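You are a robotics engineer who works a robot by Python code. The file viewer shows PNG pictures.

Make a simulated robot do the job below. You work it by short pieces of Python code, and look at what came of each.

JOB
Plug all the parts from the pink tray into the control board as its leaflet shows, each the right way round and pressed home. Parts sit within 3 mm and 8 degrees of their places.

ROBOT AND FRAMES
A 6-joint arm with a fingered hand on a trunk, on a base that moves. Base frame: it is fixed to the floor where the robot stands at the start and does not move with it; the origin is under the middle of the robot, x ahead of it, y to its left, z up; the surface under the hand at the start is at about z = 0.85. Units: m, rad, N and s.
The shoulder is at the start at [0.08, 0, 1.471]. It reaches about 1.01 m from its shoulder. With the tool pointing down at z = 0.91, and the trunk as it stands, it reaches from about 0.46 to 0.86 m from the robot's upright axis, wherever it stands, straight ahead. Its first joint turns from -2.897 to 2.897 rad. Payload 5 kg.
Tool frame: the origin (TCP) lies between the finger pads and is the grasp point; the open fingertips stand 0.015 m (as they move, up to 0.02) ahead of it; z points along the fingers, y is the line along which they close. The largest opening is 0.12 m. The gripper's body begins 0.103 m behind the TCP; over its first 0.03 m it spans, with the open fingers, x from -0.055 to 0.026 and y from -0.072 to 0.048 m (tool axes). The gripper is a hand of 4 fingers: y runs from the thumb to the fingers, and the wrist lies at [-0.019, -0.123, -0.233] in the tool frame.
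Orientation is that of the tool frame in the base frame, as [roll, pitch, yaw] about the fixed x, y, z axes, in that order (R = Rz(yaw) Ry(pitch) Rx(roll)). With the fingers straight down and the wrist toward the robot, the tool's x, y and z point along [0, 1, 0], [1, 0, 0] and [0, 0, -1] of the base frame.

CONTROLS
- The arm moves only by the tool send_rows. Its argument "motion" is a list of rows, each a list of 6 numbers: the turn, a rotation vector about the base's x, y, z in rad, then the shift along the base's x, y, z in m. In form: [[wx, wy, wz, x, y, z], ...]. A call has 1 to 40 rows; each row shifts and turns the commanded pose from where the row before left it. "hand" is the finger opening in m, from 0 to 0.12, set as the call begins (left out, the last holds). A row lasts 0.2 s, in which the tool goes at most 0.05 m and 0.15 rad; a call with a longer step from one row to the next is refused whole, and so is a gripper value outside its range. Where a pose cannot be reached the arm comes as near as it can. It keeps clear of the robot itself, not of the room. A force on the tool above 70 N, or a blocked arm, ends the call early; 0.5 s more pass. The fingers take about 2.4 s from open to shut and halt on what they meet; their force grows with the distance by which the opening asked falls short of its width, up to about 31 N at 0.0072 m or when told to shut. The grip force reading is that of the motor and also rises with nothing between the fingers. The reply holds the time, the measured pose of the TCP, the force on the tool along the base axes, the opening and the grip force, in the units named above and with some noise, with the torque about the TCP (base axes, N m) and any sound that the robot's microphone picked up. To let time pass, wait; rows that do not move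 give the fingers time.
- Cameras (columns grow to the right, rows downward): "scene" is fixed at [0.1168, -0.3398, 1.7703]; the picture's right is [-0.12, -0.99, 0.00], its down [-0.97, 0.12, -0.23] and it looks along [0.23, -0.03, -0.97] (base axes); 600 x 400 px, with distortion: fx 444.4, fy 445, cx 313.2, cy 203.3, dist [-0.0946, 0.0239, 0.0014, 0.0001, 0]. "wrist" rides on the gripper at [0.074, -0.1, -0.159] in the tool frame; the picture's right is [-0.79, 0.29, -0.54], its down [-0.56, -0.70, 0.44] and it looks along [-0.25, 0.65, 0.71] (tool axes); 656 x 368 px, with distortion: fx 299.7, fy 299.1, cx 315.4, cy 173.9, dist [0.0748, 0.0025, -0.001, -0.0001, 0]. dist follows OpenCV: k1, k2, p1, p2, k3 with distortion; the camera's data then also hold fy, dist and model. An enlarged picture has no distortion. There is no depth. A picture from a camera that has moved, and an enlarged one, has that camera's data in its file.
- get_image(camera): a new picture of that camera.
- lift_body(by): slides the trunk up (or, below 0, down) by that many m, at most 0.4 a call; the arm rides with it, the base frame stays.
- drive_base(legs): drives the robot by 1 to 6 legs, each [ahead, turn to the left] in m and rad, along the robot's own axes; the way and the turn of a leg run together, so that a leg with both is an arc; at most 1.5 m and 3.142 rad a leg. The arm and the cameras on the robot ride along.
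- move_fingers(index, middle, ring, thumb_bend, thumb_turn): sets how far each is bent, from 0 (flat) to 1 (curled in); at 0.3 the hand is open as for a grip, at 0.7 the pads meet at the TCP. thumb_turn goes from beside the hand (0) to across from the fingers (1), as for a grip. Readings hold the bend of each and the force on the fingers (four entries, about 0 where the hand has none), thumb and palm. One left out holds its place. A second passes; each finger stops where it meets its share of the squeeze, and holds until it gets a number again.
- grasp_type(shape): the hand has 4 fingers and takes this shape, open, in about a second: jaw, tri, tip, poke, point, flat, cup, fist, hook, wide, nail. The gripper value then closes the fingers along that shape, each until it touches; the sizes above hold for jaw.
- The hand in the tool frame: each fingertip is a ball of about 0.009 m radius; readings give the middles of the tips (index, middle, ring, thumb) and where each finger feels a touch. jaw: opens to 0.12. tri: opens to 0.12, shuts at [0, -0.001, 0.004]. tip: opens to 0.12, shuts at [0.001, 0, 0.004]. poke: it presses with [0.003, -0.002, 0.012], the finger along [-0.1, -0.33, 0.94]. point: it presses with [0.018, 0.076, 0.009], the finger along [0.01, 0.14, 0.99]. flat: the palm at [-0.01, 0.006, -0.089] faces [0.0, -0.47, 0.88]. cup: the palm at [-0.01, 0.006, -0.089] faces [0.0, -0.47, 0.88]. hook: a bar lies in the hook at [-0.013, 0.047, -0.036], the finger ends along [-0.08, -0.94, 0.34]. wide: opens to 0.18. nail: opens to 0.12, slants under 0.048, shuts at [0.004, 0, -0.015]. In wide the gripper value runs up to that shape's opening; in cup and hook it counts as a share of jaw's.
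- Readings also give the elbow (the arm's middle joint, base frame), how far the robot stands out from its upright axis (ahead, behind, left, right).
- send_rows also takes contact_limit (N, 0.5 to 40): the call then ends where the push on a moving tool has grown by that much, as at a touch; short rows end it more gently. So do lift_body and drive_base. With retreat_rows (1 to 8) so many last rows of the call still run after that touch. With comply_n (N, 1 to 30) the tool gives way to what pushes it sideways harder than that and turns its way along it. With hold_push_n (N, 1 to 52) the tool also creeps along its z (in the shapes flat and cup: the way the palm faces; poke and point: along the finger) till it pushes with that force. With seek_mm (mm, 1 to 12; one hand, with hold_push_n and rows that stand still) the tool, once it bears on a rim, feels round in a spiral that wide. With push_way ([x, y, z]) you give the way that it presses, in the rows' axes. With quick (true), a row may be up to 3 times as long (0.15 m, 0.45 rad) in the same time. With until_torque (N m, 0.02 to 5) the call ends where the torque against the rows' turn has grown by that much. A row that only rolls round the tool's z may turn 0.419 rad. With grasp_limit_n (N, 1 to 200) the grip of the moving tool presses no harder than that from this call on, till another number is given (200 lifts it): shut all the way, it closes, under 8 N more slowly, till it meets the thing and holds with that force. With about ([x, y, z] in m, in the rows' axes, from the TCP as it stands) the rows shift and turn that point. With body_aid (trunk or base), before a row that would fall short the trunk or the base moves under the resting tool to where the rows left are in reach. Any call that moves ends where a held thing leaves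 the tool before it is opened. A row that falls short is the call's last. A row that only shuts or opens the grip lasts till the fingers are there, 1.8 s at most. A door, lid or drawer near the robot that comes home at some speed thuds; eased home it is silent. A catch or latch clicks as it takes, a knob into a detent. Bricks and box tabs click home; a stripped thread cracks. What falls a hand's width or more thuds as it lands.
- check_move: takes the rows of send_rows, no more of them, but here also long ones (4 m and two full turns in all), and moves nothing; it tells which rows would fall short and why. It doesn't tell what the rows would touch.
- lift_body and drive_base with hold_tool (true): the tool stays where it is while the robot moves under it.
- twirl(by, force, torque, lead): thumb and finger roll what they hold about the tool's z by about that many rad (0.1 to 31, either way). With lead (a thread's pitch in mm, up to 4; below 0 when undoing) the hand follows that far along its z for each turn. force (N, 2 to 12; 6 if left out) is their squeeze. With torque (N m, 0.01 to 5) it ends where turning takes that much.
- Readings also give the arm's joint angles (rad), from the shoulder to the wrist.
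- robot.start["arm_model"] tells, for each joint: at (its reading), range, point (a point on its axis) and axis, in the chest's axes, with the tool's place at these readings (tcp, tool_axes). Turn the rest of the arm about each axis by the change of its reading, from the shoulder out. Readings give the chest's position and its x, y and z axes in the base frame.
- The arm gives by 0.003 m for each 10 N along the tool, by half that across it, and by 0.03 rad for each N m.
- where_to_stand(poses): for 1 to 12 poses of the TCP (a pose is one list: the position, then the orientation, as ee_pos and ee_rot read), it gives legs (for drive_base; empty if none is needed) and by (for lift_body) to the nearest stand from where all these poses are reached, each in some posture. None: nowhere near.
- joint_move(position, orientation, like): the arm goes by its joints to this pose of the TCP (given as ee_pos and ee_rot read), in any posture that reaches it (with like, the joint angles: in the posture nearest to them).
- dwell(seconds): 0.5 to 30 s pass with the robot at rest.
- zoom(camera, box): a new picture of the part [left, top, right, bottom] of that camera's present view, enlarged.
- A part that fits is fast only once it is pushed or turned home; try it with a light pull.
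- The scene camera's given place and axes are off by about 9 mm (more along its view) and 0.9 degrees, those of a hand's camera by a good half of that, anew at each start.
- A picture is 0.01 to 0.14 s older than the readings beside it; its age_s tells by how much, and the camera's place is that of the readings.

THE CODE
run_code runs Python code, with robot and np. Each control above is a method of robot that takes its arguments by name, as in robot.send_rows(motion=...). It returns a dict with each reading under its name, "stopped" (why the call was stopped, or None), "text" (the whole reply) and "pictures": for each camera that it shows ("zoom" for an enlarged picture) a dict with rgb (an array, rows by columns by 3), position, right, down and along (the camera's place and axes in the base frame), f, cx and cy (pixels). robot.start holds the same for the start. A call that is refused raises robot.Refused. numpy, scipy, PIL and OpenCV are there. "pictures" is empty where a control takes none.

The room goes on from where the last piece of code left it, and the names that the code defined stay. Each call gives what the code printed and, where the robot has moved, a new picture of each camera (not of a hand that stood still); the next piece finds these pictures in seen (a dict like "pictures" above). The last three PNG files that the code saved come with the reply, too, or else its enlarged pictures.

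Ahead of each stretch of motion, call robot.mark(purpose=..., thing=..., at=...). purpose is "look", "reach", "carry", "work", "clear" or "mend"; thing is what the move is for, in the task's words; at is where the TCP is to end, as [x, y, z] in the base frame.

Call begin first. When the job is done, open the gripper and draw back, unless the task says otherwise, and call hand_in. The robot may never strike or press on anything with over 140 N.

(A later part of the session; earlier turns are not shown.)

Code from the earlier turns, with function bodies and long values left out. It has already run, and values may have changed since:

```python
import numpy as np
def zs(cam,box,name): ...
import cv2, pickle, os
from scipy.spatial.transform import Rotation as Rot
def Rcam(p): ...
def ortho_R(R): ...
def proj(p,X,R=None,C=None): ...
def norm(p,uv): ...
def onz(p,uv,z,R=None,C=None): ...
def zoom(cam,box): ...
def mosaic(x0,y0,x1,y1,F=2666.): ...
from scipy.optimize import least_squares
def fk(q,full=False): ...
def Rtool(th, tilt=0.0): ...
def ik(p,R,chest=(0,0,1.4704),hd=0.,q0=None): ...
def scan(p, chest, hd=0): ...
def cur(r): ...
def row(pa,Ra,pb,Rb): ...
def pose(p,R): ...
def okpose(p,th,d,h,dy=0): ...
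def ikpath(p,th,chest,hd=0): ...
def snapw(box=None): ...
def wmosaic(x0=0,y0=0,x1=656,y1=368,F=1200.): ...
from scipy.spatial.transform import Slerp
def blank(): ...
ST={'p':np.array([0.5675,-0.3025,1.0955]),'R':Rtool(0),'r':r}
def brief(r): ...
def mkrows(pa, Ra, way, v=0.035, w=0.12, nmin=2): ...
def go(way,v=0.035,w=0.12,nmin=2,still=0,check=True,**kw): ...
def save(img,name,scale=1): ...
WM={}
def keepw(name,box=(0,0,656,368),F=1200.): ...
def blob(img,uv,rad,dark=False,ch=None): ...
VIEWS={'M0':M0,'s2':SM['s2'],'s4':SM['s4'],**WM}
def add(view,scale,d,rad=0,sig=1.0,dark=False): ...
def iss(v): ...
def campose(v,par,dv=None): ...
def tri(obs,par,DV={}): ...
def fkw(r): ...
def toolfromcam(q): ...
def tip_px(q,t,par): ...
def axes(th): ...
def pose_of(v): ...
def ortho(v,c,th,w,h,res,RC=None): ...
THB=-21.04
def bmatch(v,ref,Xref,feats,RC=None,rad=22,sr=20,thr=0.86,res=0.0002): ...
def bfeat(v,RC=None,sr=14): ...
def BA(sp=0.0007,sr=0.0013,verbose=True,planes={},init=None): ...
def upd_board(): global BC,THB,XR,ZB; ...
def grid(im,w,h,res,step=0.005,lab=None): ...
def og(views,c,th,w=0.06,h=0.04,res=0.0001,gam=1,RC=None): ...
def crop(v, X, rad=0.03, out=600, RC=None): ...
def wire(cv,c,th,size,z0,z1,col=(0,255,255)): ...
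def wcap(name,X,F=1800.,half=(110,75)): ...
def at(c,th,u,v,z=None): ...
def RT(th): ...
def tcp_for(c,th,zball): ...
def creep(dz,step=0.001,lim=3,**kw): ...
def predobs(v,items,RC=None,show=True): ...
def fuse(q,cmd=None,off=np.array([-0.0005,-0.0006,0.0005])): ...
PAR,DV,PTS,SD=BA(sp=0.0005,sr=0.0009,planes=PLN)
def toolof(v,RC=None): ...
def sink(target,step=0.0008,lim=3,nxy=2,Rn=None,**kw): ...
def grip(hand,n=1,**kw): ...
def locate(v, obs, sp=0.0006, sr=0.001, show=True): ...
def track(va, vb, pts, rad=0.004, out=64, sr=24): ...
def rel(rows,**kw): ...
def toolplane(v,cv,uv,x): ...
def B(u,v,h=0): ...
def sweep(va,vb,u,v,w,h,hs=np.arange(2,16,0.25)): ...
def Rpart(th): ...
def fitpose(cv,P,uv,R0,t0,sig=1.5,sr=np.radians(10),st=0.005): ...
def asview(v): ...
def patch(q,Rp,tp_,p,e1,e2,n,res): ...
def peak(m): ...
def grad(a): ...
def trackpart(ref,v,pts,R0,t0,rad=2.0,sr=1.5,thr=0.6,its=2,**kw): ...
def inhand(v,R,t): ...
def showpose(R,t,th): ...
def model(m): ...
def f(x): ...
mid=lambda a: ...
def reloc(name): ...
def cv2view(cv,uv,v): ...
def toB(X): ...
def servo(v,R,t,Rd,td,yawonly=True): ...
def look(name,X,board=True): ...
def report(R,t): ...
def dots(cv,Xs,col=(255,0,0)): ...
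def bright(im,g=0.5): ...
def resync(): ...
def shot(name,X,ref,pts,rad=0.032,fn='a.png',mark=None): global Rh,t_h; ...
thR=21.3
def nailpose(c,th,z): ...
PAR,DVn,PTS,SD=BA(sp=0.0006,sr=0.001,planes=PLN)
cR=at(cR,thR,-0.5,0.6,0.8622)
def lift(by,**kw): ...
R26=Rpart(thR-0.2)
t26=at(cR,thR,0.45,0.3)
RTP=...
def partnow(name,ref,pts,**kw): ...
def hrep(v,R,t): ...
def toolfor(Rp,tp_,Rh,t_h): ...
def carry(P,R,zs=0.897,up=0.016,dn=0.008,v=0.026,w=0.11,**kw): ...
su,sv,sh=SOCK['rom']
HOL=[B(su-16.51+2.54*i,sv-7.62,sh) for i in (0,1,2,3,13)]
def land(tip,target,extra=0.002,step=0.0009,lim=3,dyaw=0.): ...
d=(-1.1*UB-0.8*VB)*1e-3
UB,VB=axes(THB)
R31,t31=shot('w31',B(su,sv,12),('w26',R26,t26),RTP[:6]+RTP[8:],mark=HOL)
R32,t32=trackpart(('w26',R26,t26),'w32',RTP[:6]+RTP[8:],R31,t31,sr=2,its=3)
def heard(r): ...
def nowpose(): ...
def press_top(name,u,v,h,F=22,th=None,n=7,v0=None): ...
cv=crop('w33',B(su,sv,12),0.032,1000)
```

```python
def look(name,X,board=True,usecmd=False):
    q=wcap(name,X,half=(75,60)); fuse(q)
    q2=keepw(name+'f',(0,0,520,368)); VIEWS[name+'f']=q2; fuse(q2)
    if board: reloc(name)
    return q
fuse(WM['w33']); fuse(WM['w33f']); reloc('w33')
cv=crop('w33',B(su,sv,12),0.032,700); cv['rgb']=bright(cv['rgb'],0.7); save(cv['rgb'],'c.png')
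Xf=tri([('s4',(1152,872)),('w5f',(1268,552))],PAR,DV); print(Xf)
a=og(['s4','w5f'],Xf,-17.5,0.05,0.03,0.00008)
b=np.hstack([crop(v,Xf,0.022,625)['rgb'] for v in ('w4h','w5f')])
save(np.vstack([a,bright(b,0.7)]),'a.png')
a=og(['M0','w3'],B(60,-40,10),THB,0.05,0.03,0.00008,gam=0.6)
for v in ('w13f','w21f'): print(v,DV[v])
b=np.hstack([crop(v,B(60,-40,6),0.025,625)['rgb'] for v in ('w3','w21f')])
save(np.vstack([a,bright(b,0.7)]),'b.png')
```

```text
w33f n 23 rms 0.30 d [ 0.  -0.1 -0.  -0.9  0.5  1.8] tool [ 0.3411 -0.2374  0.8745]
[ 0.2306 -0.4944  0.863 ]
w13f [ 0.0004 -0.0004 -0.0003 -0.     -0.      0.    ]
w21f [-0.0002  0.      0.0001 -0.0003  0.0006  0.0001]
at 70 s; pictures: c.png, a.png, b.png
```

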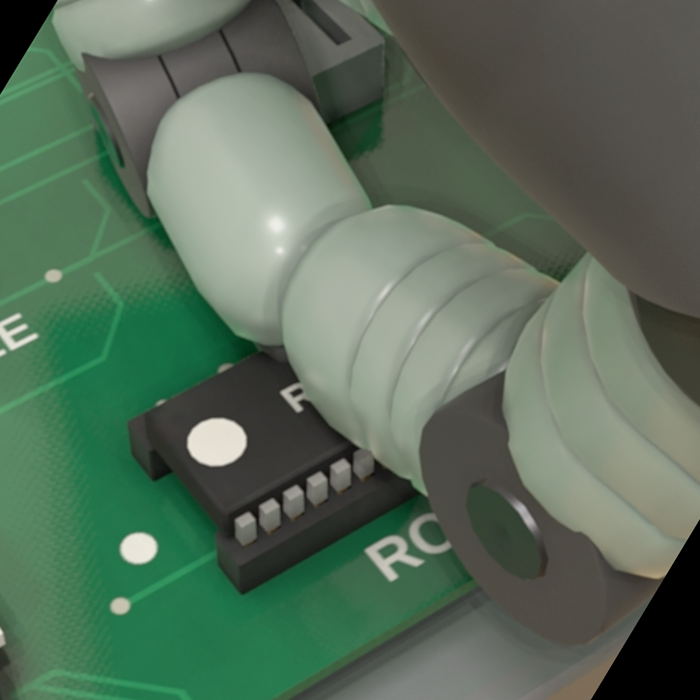

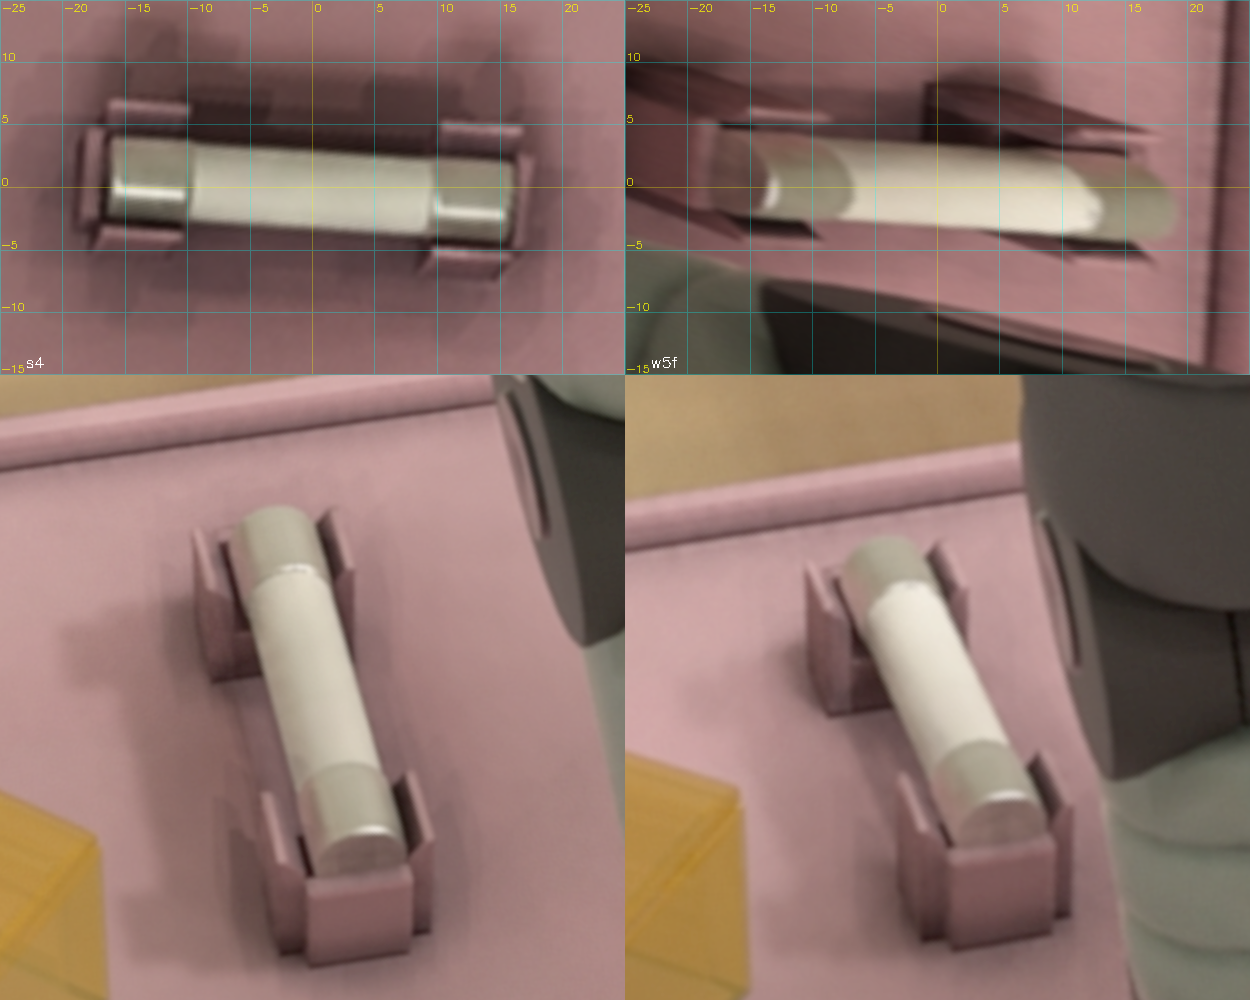

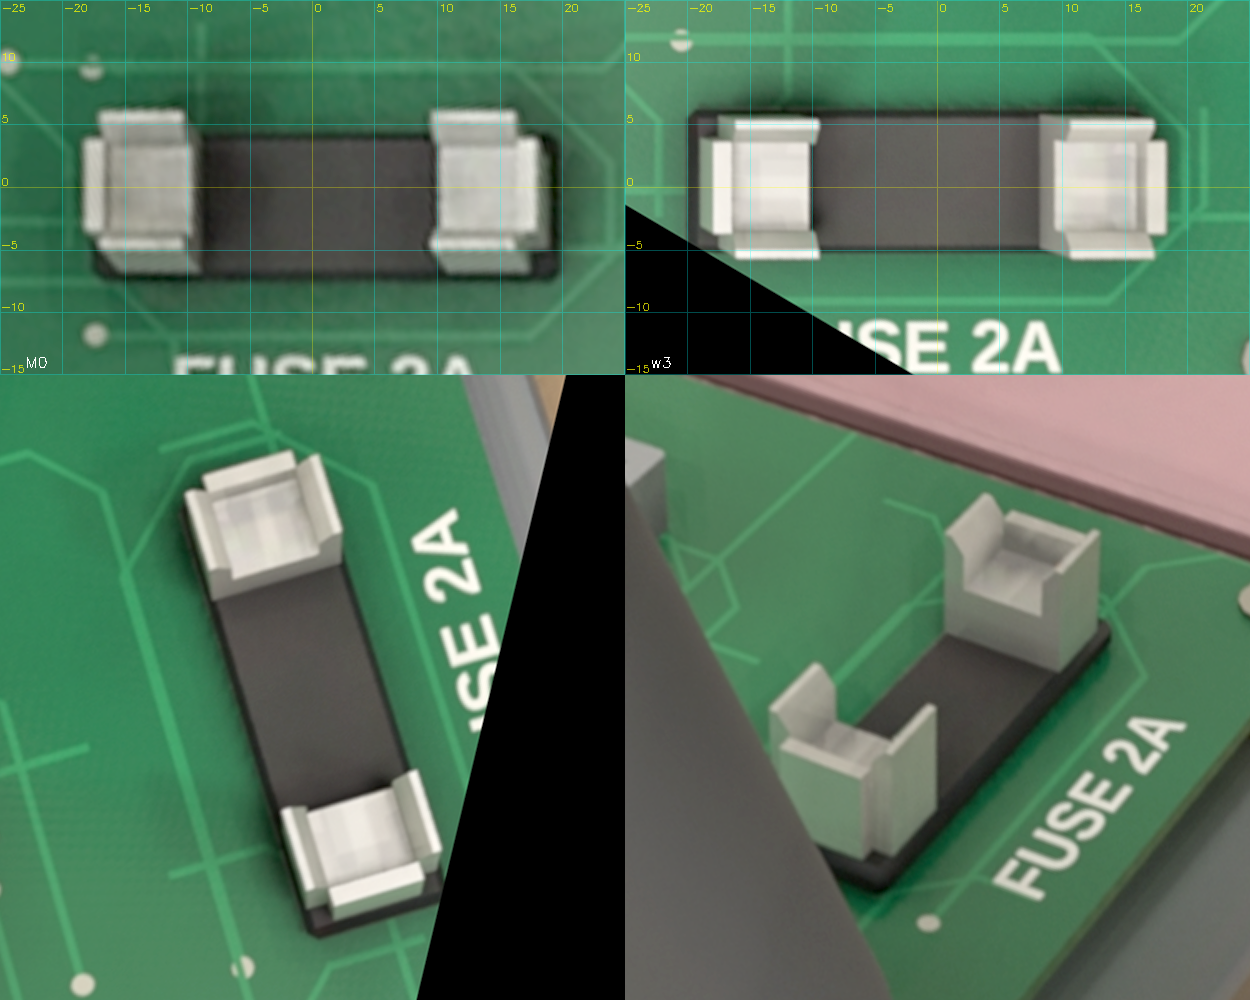

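```python
cF=at(Xf,-17.5,-0.1,-0.2,0.8632); thF=-20.8
c0=at(cF,thF,-10,30,0.8695)
save(og(['s4','w5f'],c0,thF,0.07,0.08,0.0001),'a.png')
cv=crop('w25',at(cR,thR,0,15,0.875),0.04,900); 
P,R=toolof('w25')
for y in (0.03,0.04,0.05):
    for z in (-0.02,-0.03,-0.04):
        uv=proj(cv,P+R@np.array([0.0135,y,z])); cv2.circle(cv['rgb'],tuple(map(int,uv)),2,(255,0,0),-1); cv2.putText(cv['rgb'],'%d,%d'%(y*1e3,z*1e3),tuple(map(int,uv)),0,0.4,(255,255,0))
save(cv['rgb'],'b.png')
save(np.hstack([crop(v,at(cF,thF,-22,40,0.863),0.032,600)['rgb'] for v in ('w4h','w5f')]),'c.png')
```

```text
at 70 s; pictures: a.png, b.png, c.png
```

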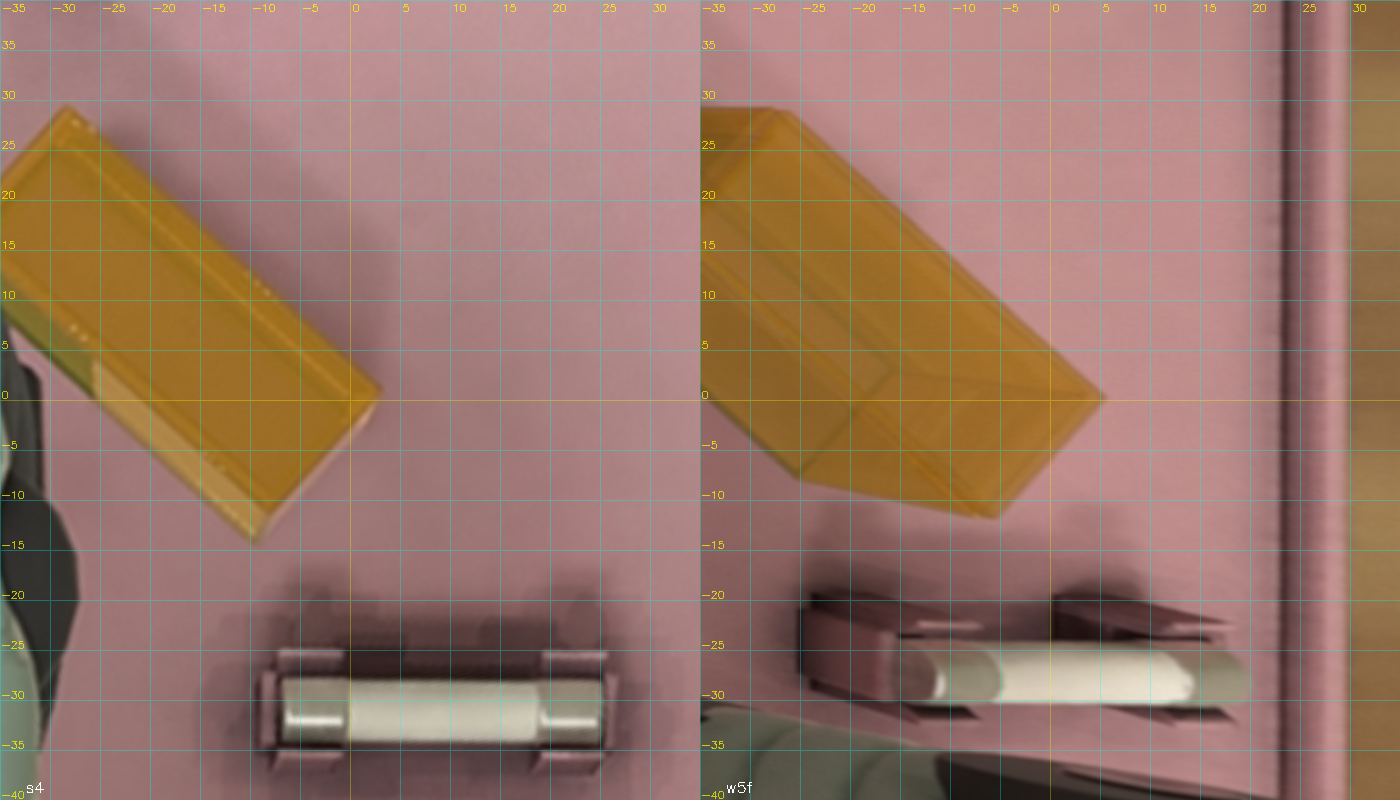

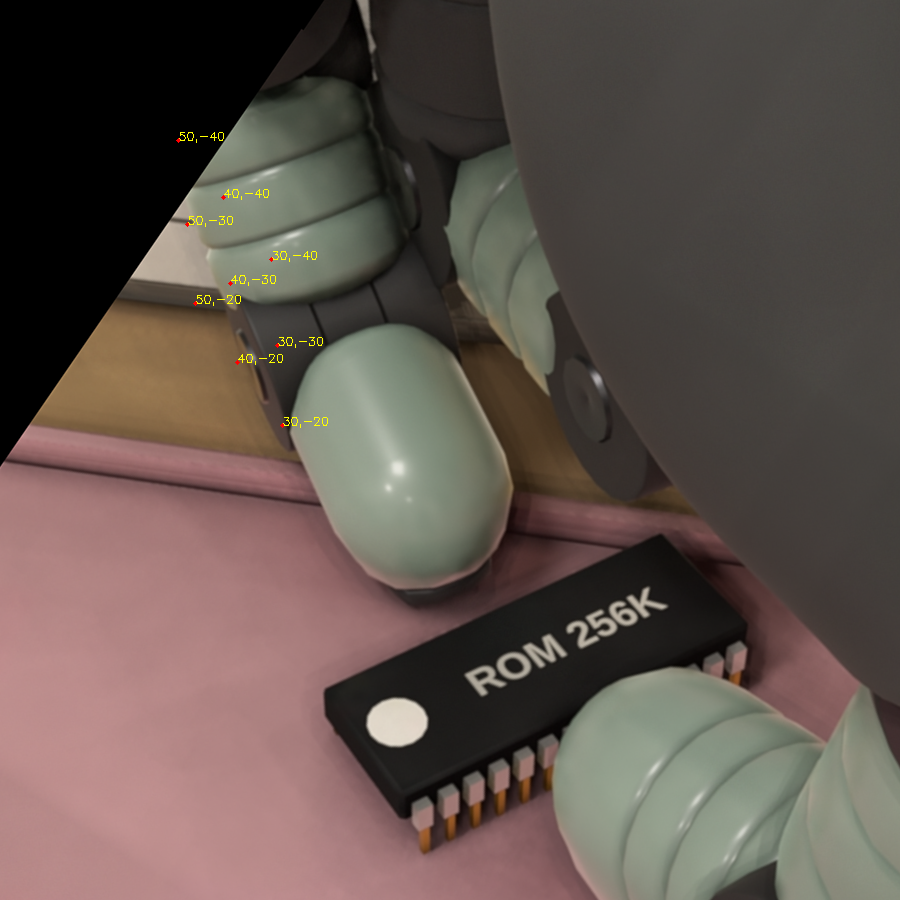

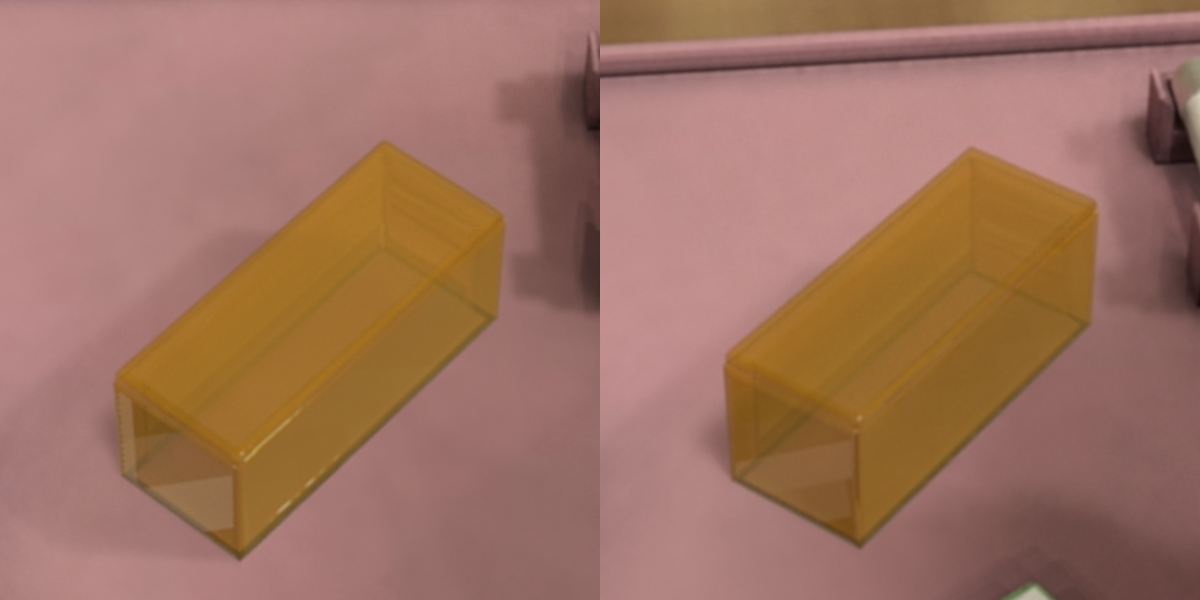

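```python
ST['p']=np.r_[toolof('w33')[0][:2]-[0.001,-0.0005],0.8735-0.0092]
gF=at(cF,thF,1.5,0); Pg,Rg=nailpose(gF,thF-4,0.8482)
robot.mark(purpose='reach',thing='fuse',at=list(map(float,Pg)))
def fly(P,R,zs=0.90,dn=0.01,v=0.035,w=0.12,**kw):
    p0_=ST['p'].copy(); R0_=ST['R']; sl=Slerp([0,1],Rot.from_matrix([R0_,R])); mid=lambda a:sl(a).as_matrix()
    D=np.linalg.norm((P-p0_)[:2]); a=min(0.3,0.025/D)
    way=[(np.r_[p0_[:2],max(p0_[2]+0.002,zs-0.012)],R0_),(np.r_[(p0_*(1-a)+P*a)[:2],zs],mid(a*0.7)),(np.r_[(p0_*a+P*(1-a))[:2],max(zs,P[2]+dn+0.006)],mid(1-a*0.5)),(P+[0,0,dn],R),(P,R)]
    return go(way,v=v,w=w,still=1,**kw)
r=fly(Pg+[0,0,0.021],Rg,zs=0.897,hand=0.013)
look('w34',cF,board=False); print(ST['p'],toolof('w34')[0],r['fingertips'])
save(crop('w34',cF+[0,0,0.005],0.04,900)['rgb'],'a.png'); save(og(['w34','s4'],cF,thF,0.06,0.07),'b.png'); save(WM['w34f']['rgb'],'c.png',0.6)
```

```text
t 73.1 p [ 0.23   -0.5007  0.8683] th -27.20 z [-0.0045  0.0057 -1.    ] F [0.4, 0.8, 0.9] M [0.0, 0.02, 0.0] open 0.0125 grip 0.1 stop None
[ 0.229  -0.4997  0.8692] [ 0.2299 -0.5001  0.8678] [[0.0049, 0.0168, -0.0157], [-0.0108, -0.005, -0.0561], [-0.0329, -0.0087, -0.0651], [0.0034, -0.0157, -0.0163]]
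at 73 s; pictures: scene, wrist, a.png, b.png, c.png
```

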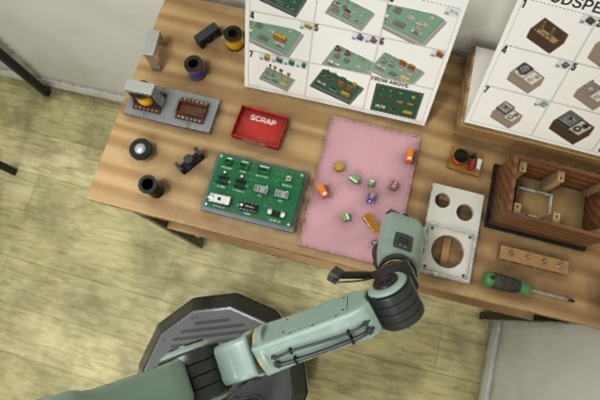

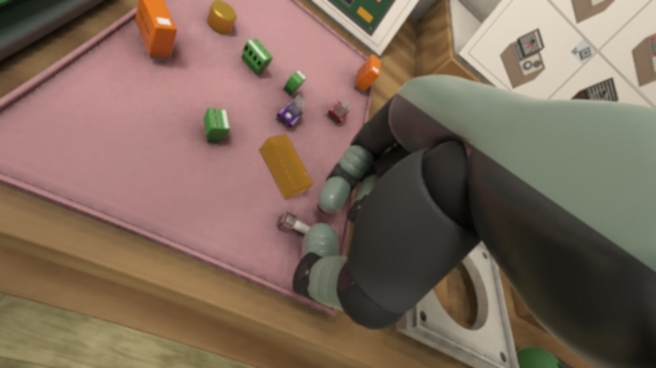

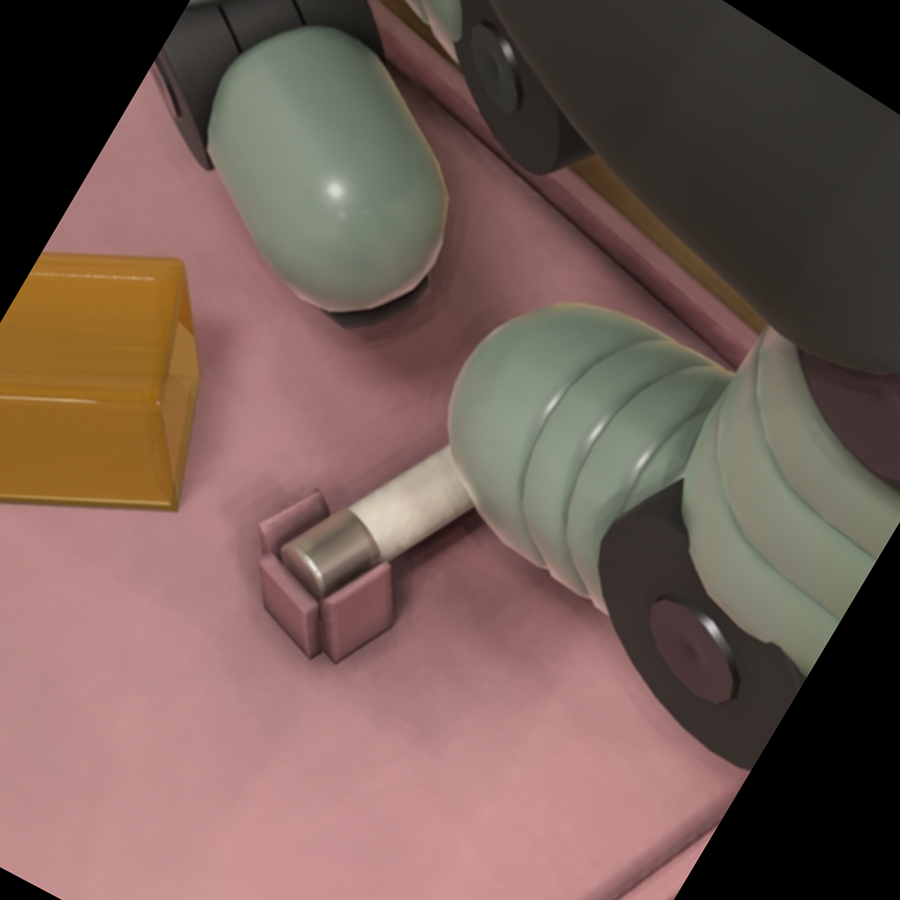

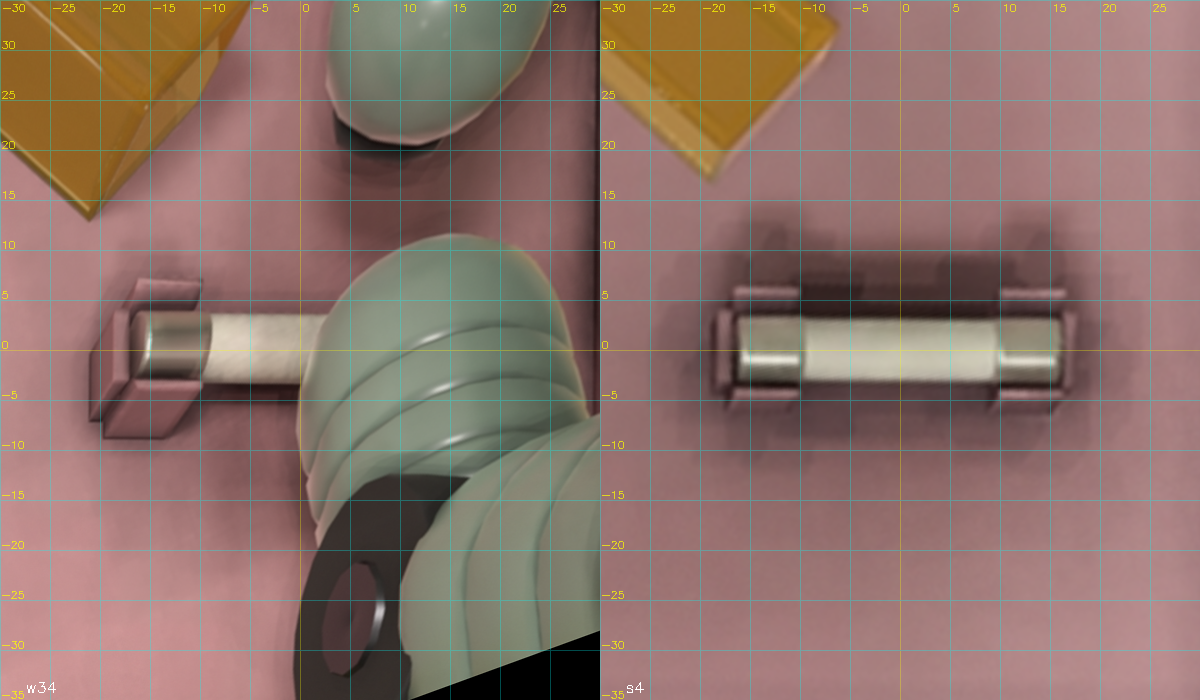

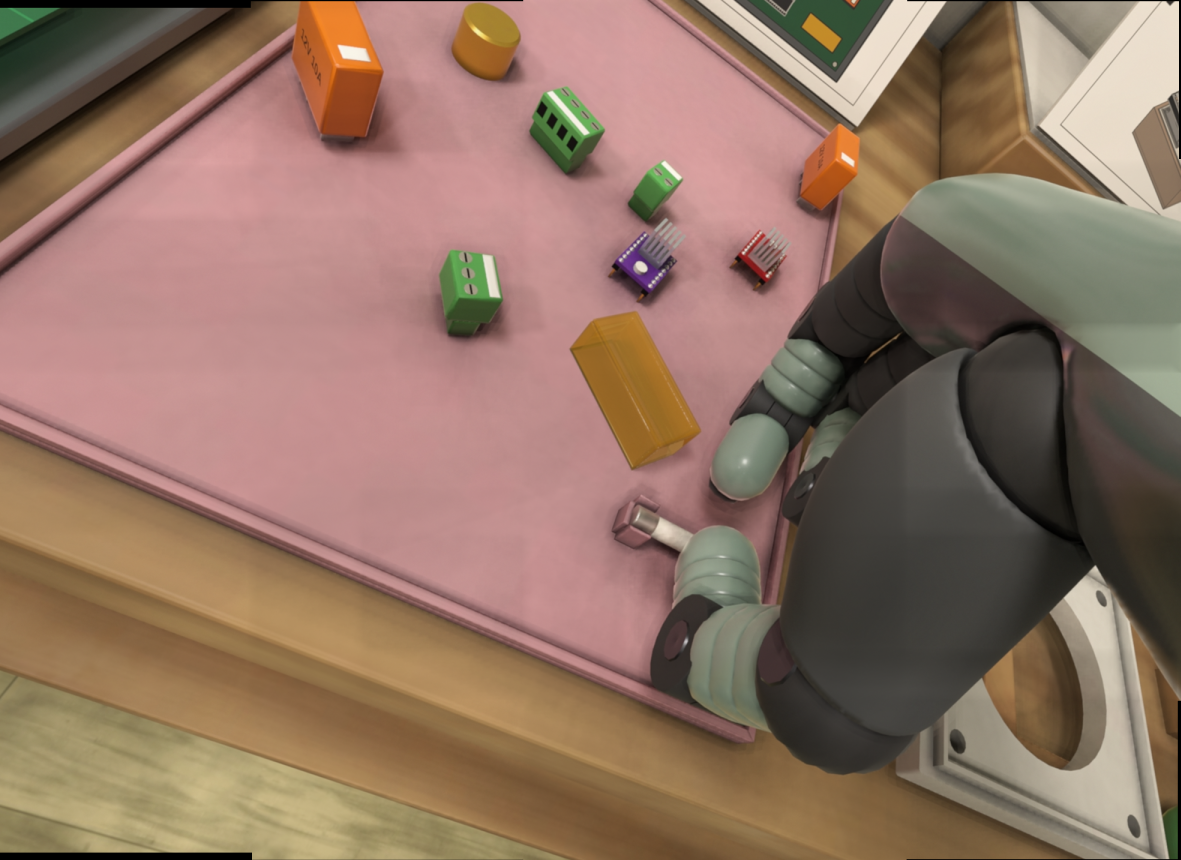

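```python
UF,VF=axes(thF)
tg=ST['p']-0.0018*VF; tg[2]=0.8492
r=go([(np.r_[tg[:2],0.863],Rg),(np.r_[tg[:2],0.8545],Rg)],v=0.005,contact_limit=2.5)
if not r['stopped']: r=sink(tg-[0,0,0.003],step=0.001,lim=2.5)
print(r['text'])
q=wcap('w35',cF); fuse(q); save(crop('w35',cF,0.035,900)['rgb'],'a.png'); print(toolof('w35')[0])
```

```text
t 74.4 p [ 0.2284 -0.4989  0.8543] th -27.20 z [-0.0027  0.0048 -1.    ] F [0.8, 0.0, 0.0] M [0.02, 0.0, -0.01] open 0.0125 grip 0.0 stop None
t 76.5 p [ 0.228  -0.4993  0.8486] th -27.20 z [-0.0027  0.0048 -1.    ] F [-0.2, -0.5, 1.3] M [0.04, -0.01, -0.02] open 0.0131 grip 0.1 stop stopped in row 8: the force on the tool changed by as much as was asked; the commanded pose now lies on the row's line, as far along as the tool got
clock: 76.5
ee_pos: [0.228, -0.4993, 0.8486]
ee_rot: [-3.137, -0.003, 1.096]
contact_force: [-0.2, -0.5, 1.3]
moment: [0.04, -0.01, -0.02]
opening: 0.0131
grip_force: 0.1
shape: nail
bend: [0.73, 0.93, 0.95, 0.48, 1.0]
finger forces: [1.5, 0.1, 0.1, 0.0, 0.0, 0.0]
fingertips: [[0.0049, 0.0168, -0.0157], [-0.0108, -0.005, -0.0561], [-0.0329, -0.0087, -0.0651], [0.0034, -0.0157, -0.0163]]
touch: [[0.0099, 0.0101, -0.0056], -, -, -]
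joint angles: [1.339, 0.246, 0.0, 1.602, 0.482, -1.417, -0.833]
elbow: [0.0329, -0.134, 1.0269]
joints allow a turn about the tool's z of: [2.618, -2.269]
trunk travel left (down, up): [-0.691, 0.149]
robot x, y, heading: [-0.0816, 0.0007, 0.001]
stands out: [0.374, 0.296, 0.338, 0.568]
chest position: [-0.0796, 0.0007, 1.4108]
chest axes: [[1.0, 0.0, 0.0001], [0.0, 1.0, 0.0], [-0.0001, 0.0, 1.0]]
stopped in row 8: the force on the tool changed by as much as was asked; the commanded pose now lies on the row's line, as far along as the tool got
[ 0.2275 -0.4991  0.8484]
at 77 s; pictures: scene, wrist, a.png
```

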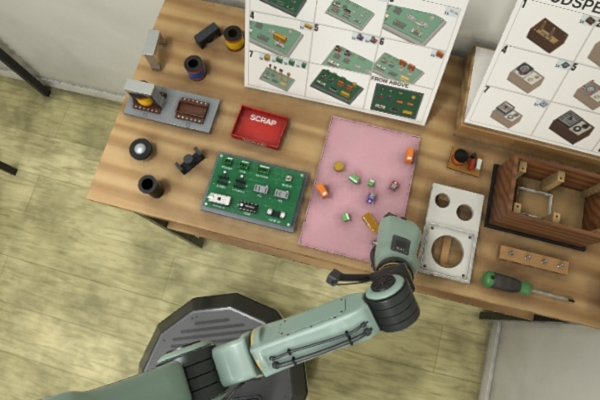

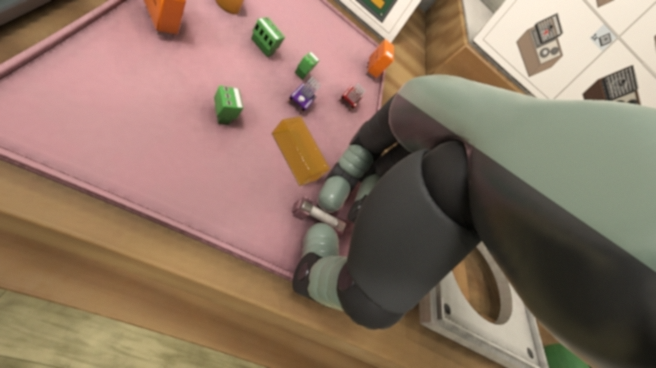

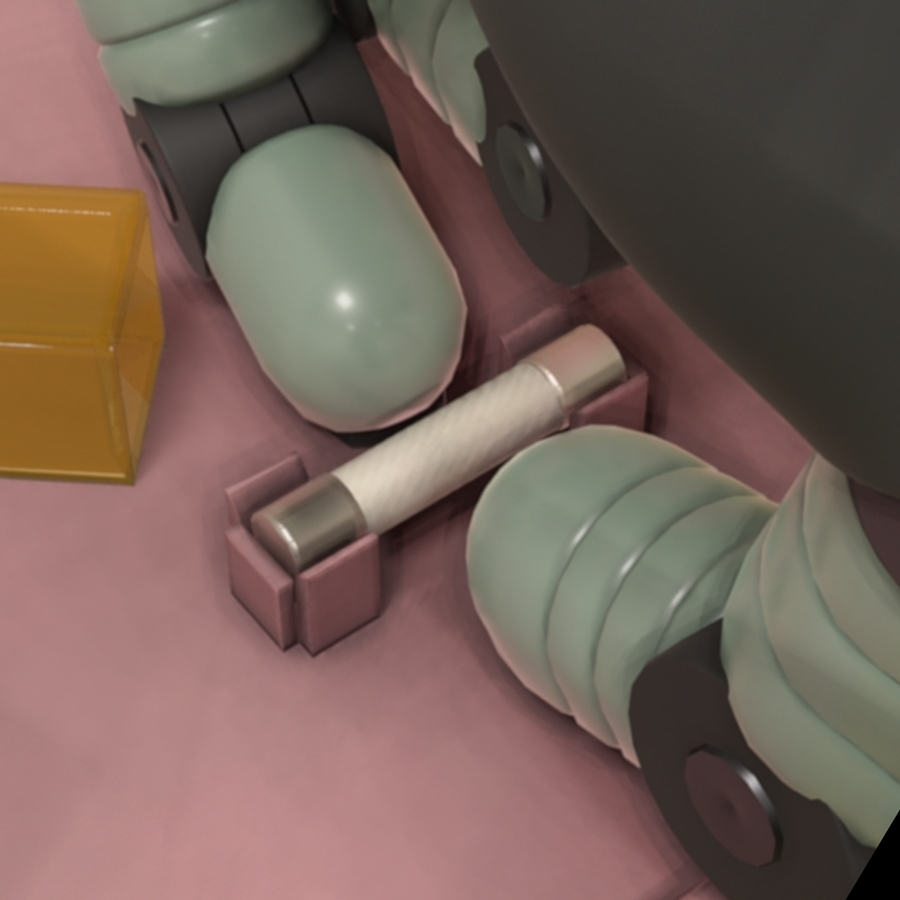

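```python
r=grip(0.0,grasp_limit_n=6,hold_push_n=2.5)
q=wcap('w36',cF); fuse(q); save(crop('w36',cF,0.035,700)['rgb'],'a.png')
ST['p']=nowpose()-[0,0,0.001]
robot.mark(purpose='carry',thing='fuse',at=list(map(float,B(60,-39.8,-4))))
r=rel([[0,0,0,0,0,0.002]]*5+[[0]*6])
q=wcap('w37',cF); fuse(q); save(crop('w37',cF+[0,0,0.009],0.03,1000)['rgb'],'b.png')
```

```text
t 78.2 p [ 0.2287 -0.4992  0.8482] th -27.20 z [-0.0027  0.0048 -1.    ] F [1.4, -1.5, 2.3] M [0.03, -0.01, -0.06] open 0.003 grip 5.8 stop None
tips [0.0045, 0.0097, -0.0145] [0.0034, -0.0113, -0.0164] ff [6.7, 0.0, 0.0, 0.0, 3.4, 0.0] touch [[0.0066, 0.0071, -0.012], None, None, [0.0045, -0.0033, -0.0148]]
t 79.7 p [ 0.2289 -0.498   0.8583] th -27.20 z [-0.0027  0.0048 -1.    ] F [-0.4, 0.1, 0.5] M [-0.02, -0.04, -0.01] open 0.0025 grip 5.9 stop None
tips [0.0063, 0.0096, -0.0145] [0.0034, -0.0113, -0.0164] ff [4.0, 0.0, 0.1, 0.1, 3.7, 0.1] touch [[0.0047, 0.0027, -0.0147], None, None, [0.0039, -0.0033, -0.0137]] meanF None sound None
at 80 s; pictures: scene, wrist, a.png, b.png
```

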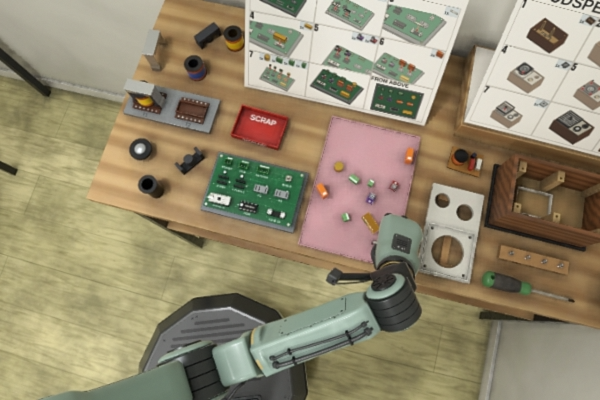

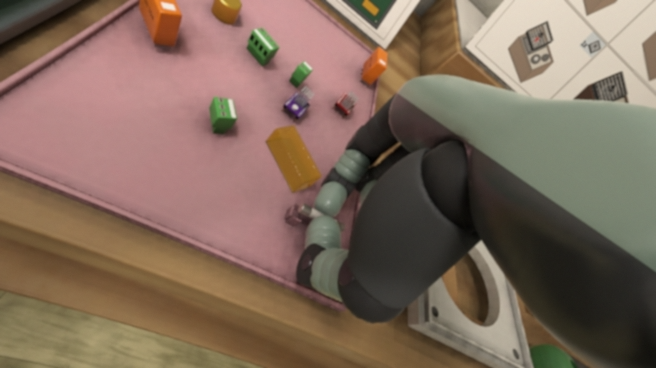

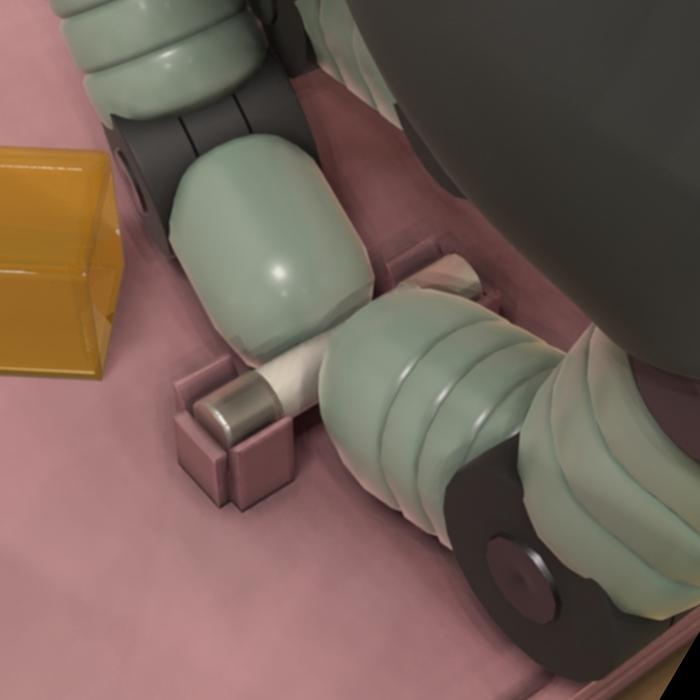

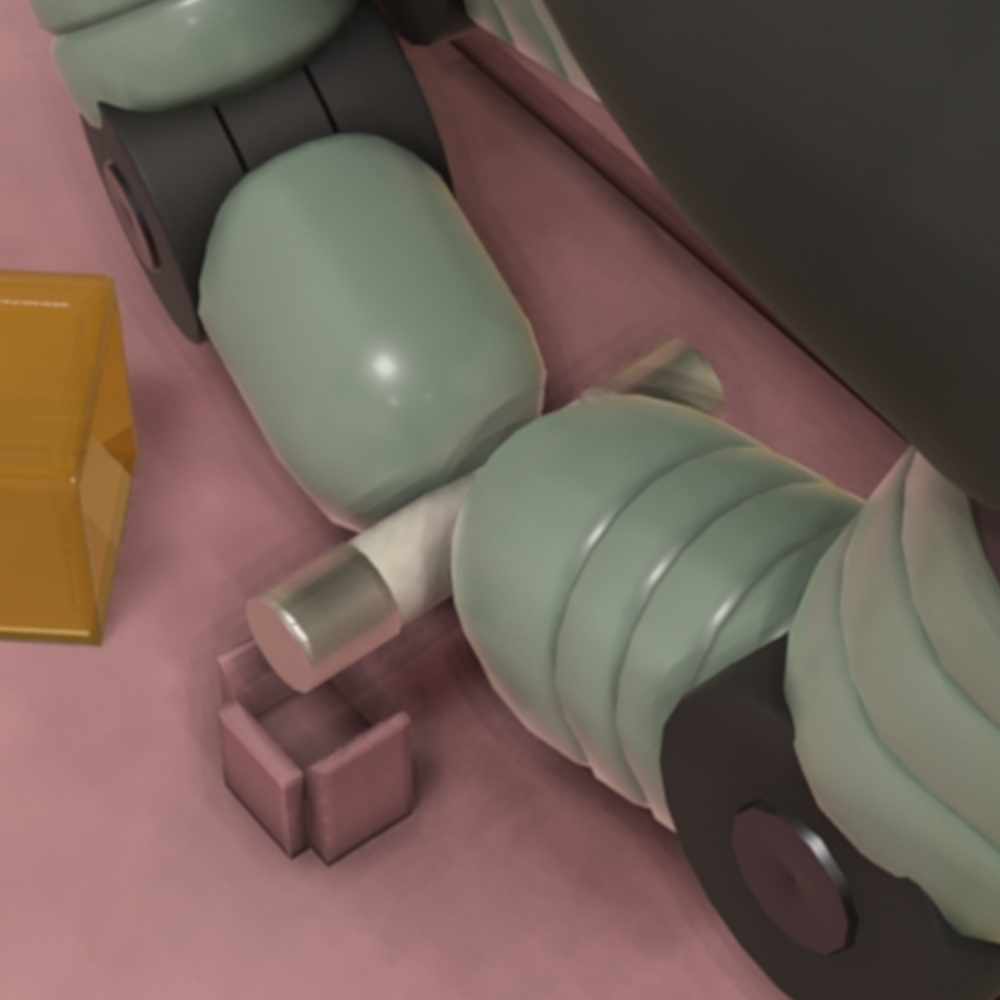

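```python
def fuse_inhand(v,cv,uvL,uvR,y0,z0=-0.0142):
    P,Rt=toolof(v)
    def ends(x):
        a=np.array([np.cos(x[3])*np.cos(x[4]),np.sin(x[3])*np.cos(x[4]),np.sin(x[4])]); return x[:3]+0.016*a,x[:3]-0.016*a
    def f(x):
        L_,R_=ends(x); return np.r_[(proj(cv,P+Rt@L_)-uvL)/1.5,(proj(cv,P+Rt@R_)-uvR)/3,(x[1]-y0)/0.0004,x[4]/np.radians(2)]
    s=least_squares(f,[0.005,0,z0,0,0],x_scale=[.001]*3+[.01]*2); x=s.x; print('fuse inhand mm',(x[:3]*1e3).round(2),'yaw,pitch',np.degrees(x[3:]).round(2),s.fun.round(1))
    L_,R_=ends(x); u=(R_-L_)/0.032; vv=np.cross([0,0,-1],u); vv/=np.linalg.norm(vv)
    return np.stack([u,vv,np.cross(u,vv)],1),x[:3]
cv=crop('w37',cF+[0,0,0.009],0.03,1000)
Rh,t_h=fuse_inhand('w37',cv,(280,643),(696,383),0.0005)
cv=crop('w35',cF,0.035,900); print(toolof('w35')[1].T@(cF-toolof('w35')[0]))
P37,Rt=toolof('w37'); R37,t37=Rt@Rh,P37+Rt@t_h
ST['p']=(nowpose()+ST['p'])/2
fu,fv,fh=60,-39.8,9.5
Rp=Rpart(THB); 
# keep the tool upright about the fuse axis
yaw=np.degrees(np.arctan2(R37[1,0],R37[0,0]))+90; Rn=Rot.from_euler('z',np.radians(THB-yaw)).as_matrix()@ST['R']
P=B(fu,fv,fh+8.5)-Rn@t_h+np.array([0.0005,-0.001,-0.001]); print(yaw,P)
r=carry(P,Rn,zs=0.892); print(r['touch'],r['finger forces'])
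look('w38',B(fu,fv,14)); cv=crop('w38',B(fu,fv,14),0.03,1000); CV38=cv; P_,Rt=toolof('w38'); report(Rt@Rh,P_+Rt@t_h)
im=dict(cv); im['rgb']=bright(cv['rgb'],0.75); dots(im,[P_+Rt@(t_h+Rh[:,0]*s_) for s_ in (-0.016,0.016)],(0,255,255)); dots(im,[B(fu+a,fv+b,12.3) for a in (-16.6,-10,10,16.6) for b in (-5.2,5.2)]); save(im['rgb'],'a.png')
```

```text
fuse inhand mm [  5.04   0.44 -12.89] yaw,pitch [-6.51  1.35] [ 0.1 -0.1 -0.2  0.2 -0.1  0.7]
[ 0.0057  0.0004 -0.0148]
-20.642343662730113 [ 0.3152 -0.2927  0.877 ]
t 82.5 p [ 0.3151 -0.2927  0.878 ] th -27.55 z [ 0.0059  0.0014 -1.    ] F [-0.7, 0.2, -0.6] M [0.02, -0.02, 0.01] open 0.0025 grip 5.9 stop None
[[0.005, 0.0026, -0.0141], None, None, [0.0045, -0.003, -0.0133]] [3.8, 0.0, 0.0, 0.0, 3.7, 0.0]
w38f n 32 rms 0.37 d [ 0.9  0.6 -1.3 -0.7 -0.4  1.6] tool [ 0.3151 -0.2927  0.8789]
  board uvh [ 60.84 -39.04  18.92] rot [ 0.18 -1.17  0.1 ]
at 83 s; pictures: scene, wrist, a.png
```

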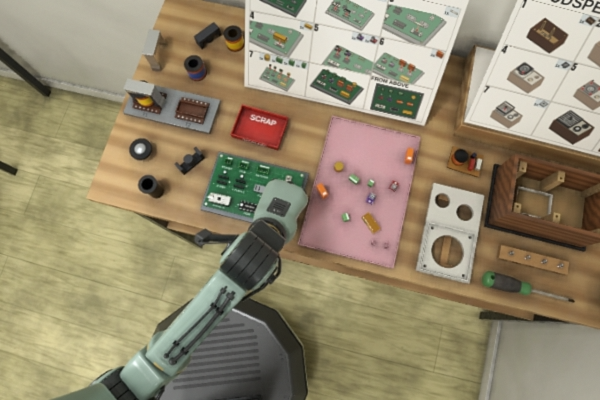

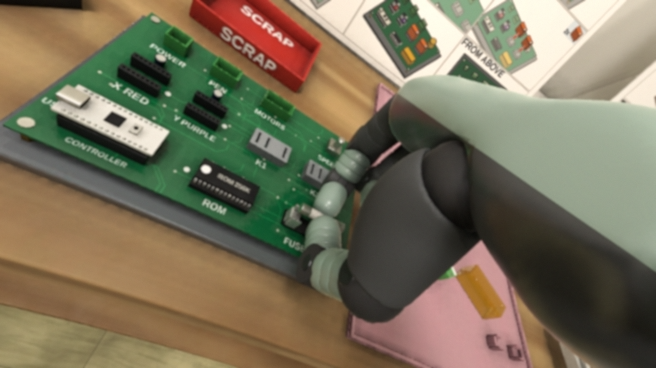

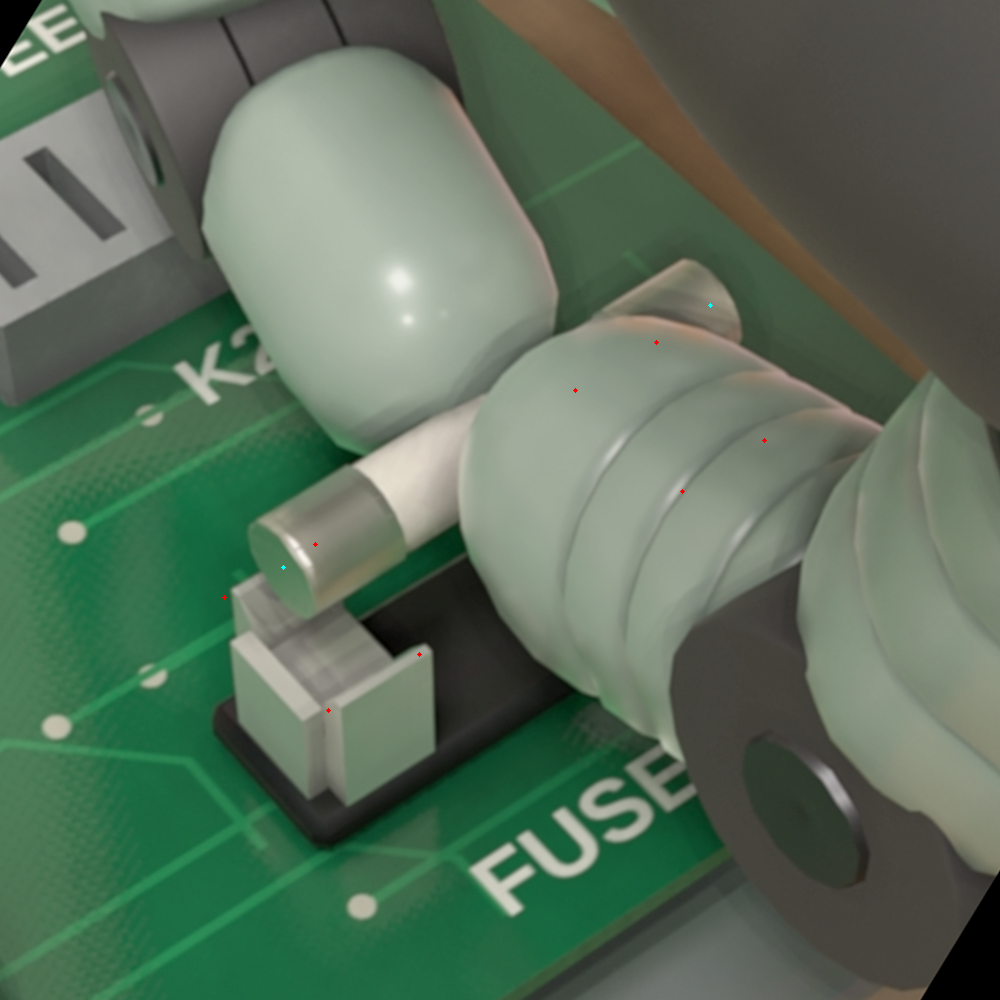

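```python
LASTV=['w38']; tip=P_+Rt@t_h
d=B(60.2,-39.8,14.5)-tip
r=rel([[0,0,0,*(d/2)]]*2)
LZ=toolof('w38')[0][2]+d[2]; p0_=ST['p'].copy()
r=rel([[0,0,0,0,0,-0.001]]*7,contact_limit=3.5); heard(r)
if r['stopped']: ST['p'][2]=nowpose()[2]
look('w39',B(fu,fv,14)); cv=crop('w39',B(fu,fv,14),0.03,1000); P_,Rt=toolof('w39'); report(Rt@Rh,P_+Rt@t_h)
im=dict(cv); im['rgb']=bright(cv['rgb'],0.75); dots(im,[P_+Rt@(t_h+Rh[:,0]*s_) for s_ in (-0.016,0.016)],(0,255,255)); dots(im,[B(60.2+a,fv,9.5) for a in (-16,16)]); save(im['rgb'],'a.png')
```

```text
t 83.4 p [ 0.3144 -0.292   0.8728] th -27.55 z [ 0.0059  0.0014 -1.    ] F [-0.3, -0.4, 0.2] M [-0.01, -0.01, -0.04] open 0.0025 grip 6.3 stop None
tips [0.0063, 0.0096, -0.0145] [0.0034, -0.0113, -0.0164] ff [3.8, 0.0, 0.0, 0.0, 3.6, 0.0] touch [[0.0056, 0.0031, -0.0139], None, None, [0.0044, -0.0031, -0.0137]] meanF None sound None
t 85.3 p [ 0.3154 -0.2921  0.8687] th -27.66 z [ 0.0059  0.0014 -1.    ] F [1.6, -0.6, 1.8] M [0.02, -0.01, 0.03] open 0.0031 grip 6.3 stop stopped in row 7: the force on the tool changed by as much as was asked; the commanded pose now lies on the row's line, as far along as the tool got
tips [0.0063, 0.0096, -0.0145] [0.0034, -0.0113, -0.0164] ff [5.5, 0.0, 0.1, 0.0, 4.2, 0.0] touch [[0.0048, 0.0024, -0.0139], None, None, [0.0039, -0.0031, -0.0147]] meanF None sound None
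HEARD: heard: snap
w39f n 32 rms 0.37 d [ 0.8  0.8 -0.5 -1.3 -0.3  1.3] tool [ 0.3138 -0.2922  0.8704]
  board uvh [ 60.82 -40.45  10.49] rot [ 0.22 -1.16  0.09]
at 85 s; pictures: scene, wrist, a.png
```

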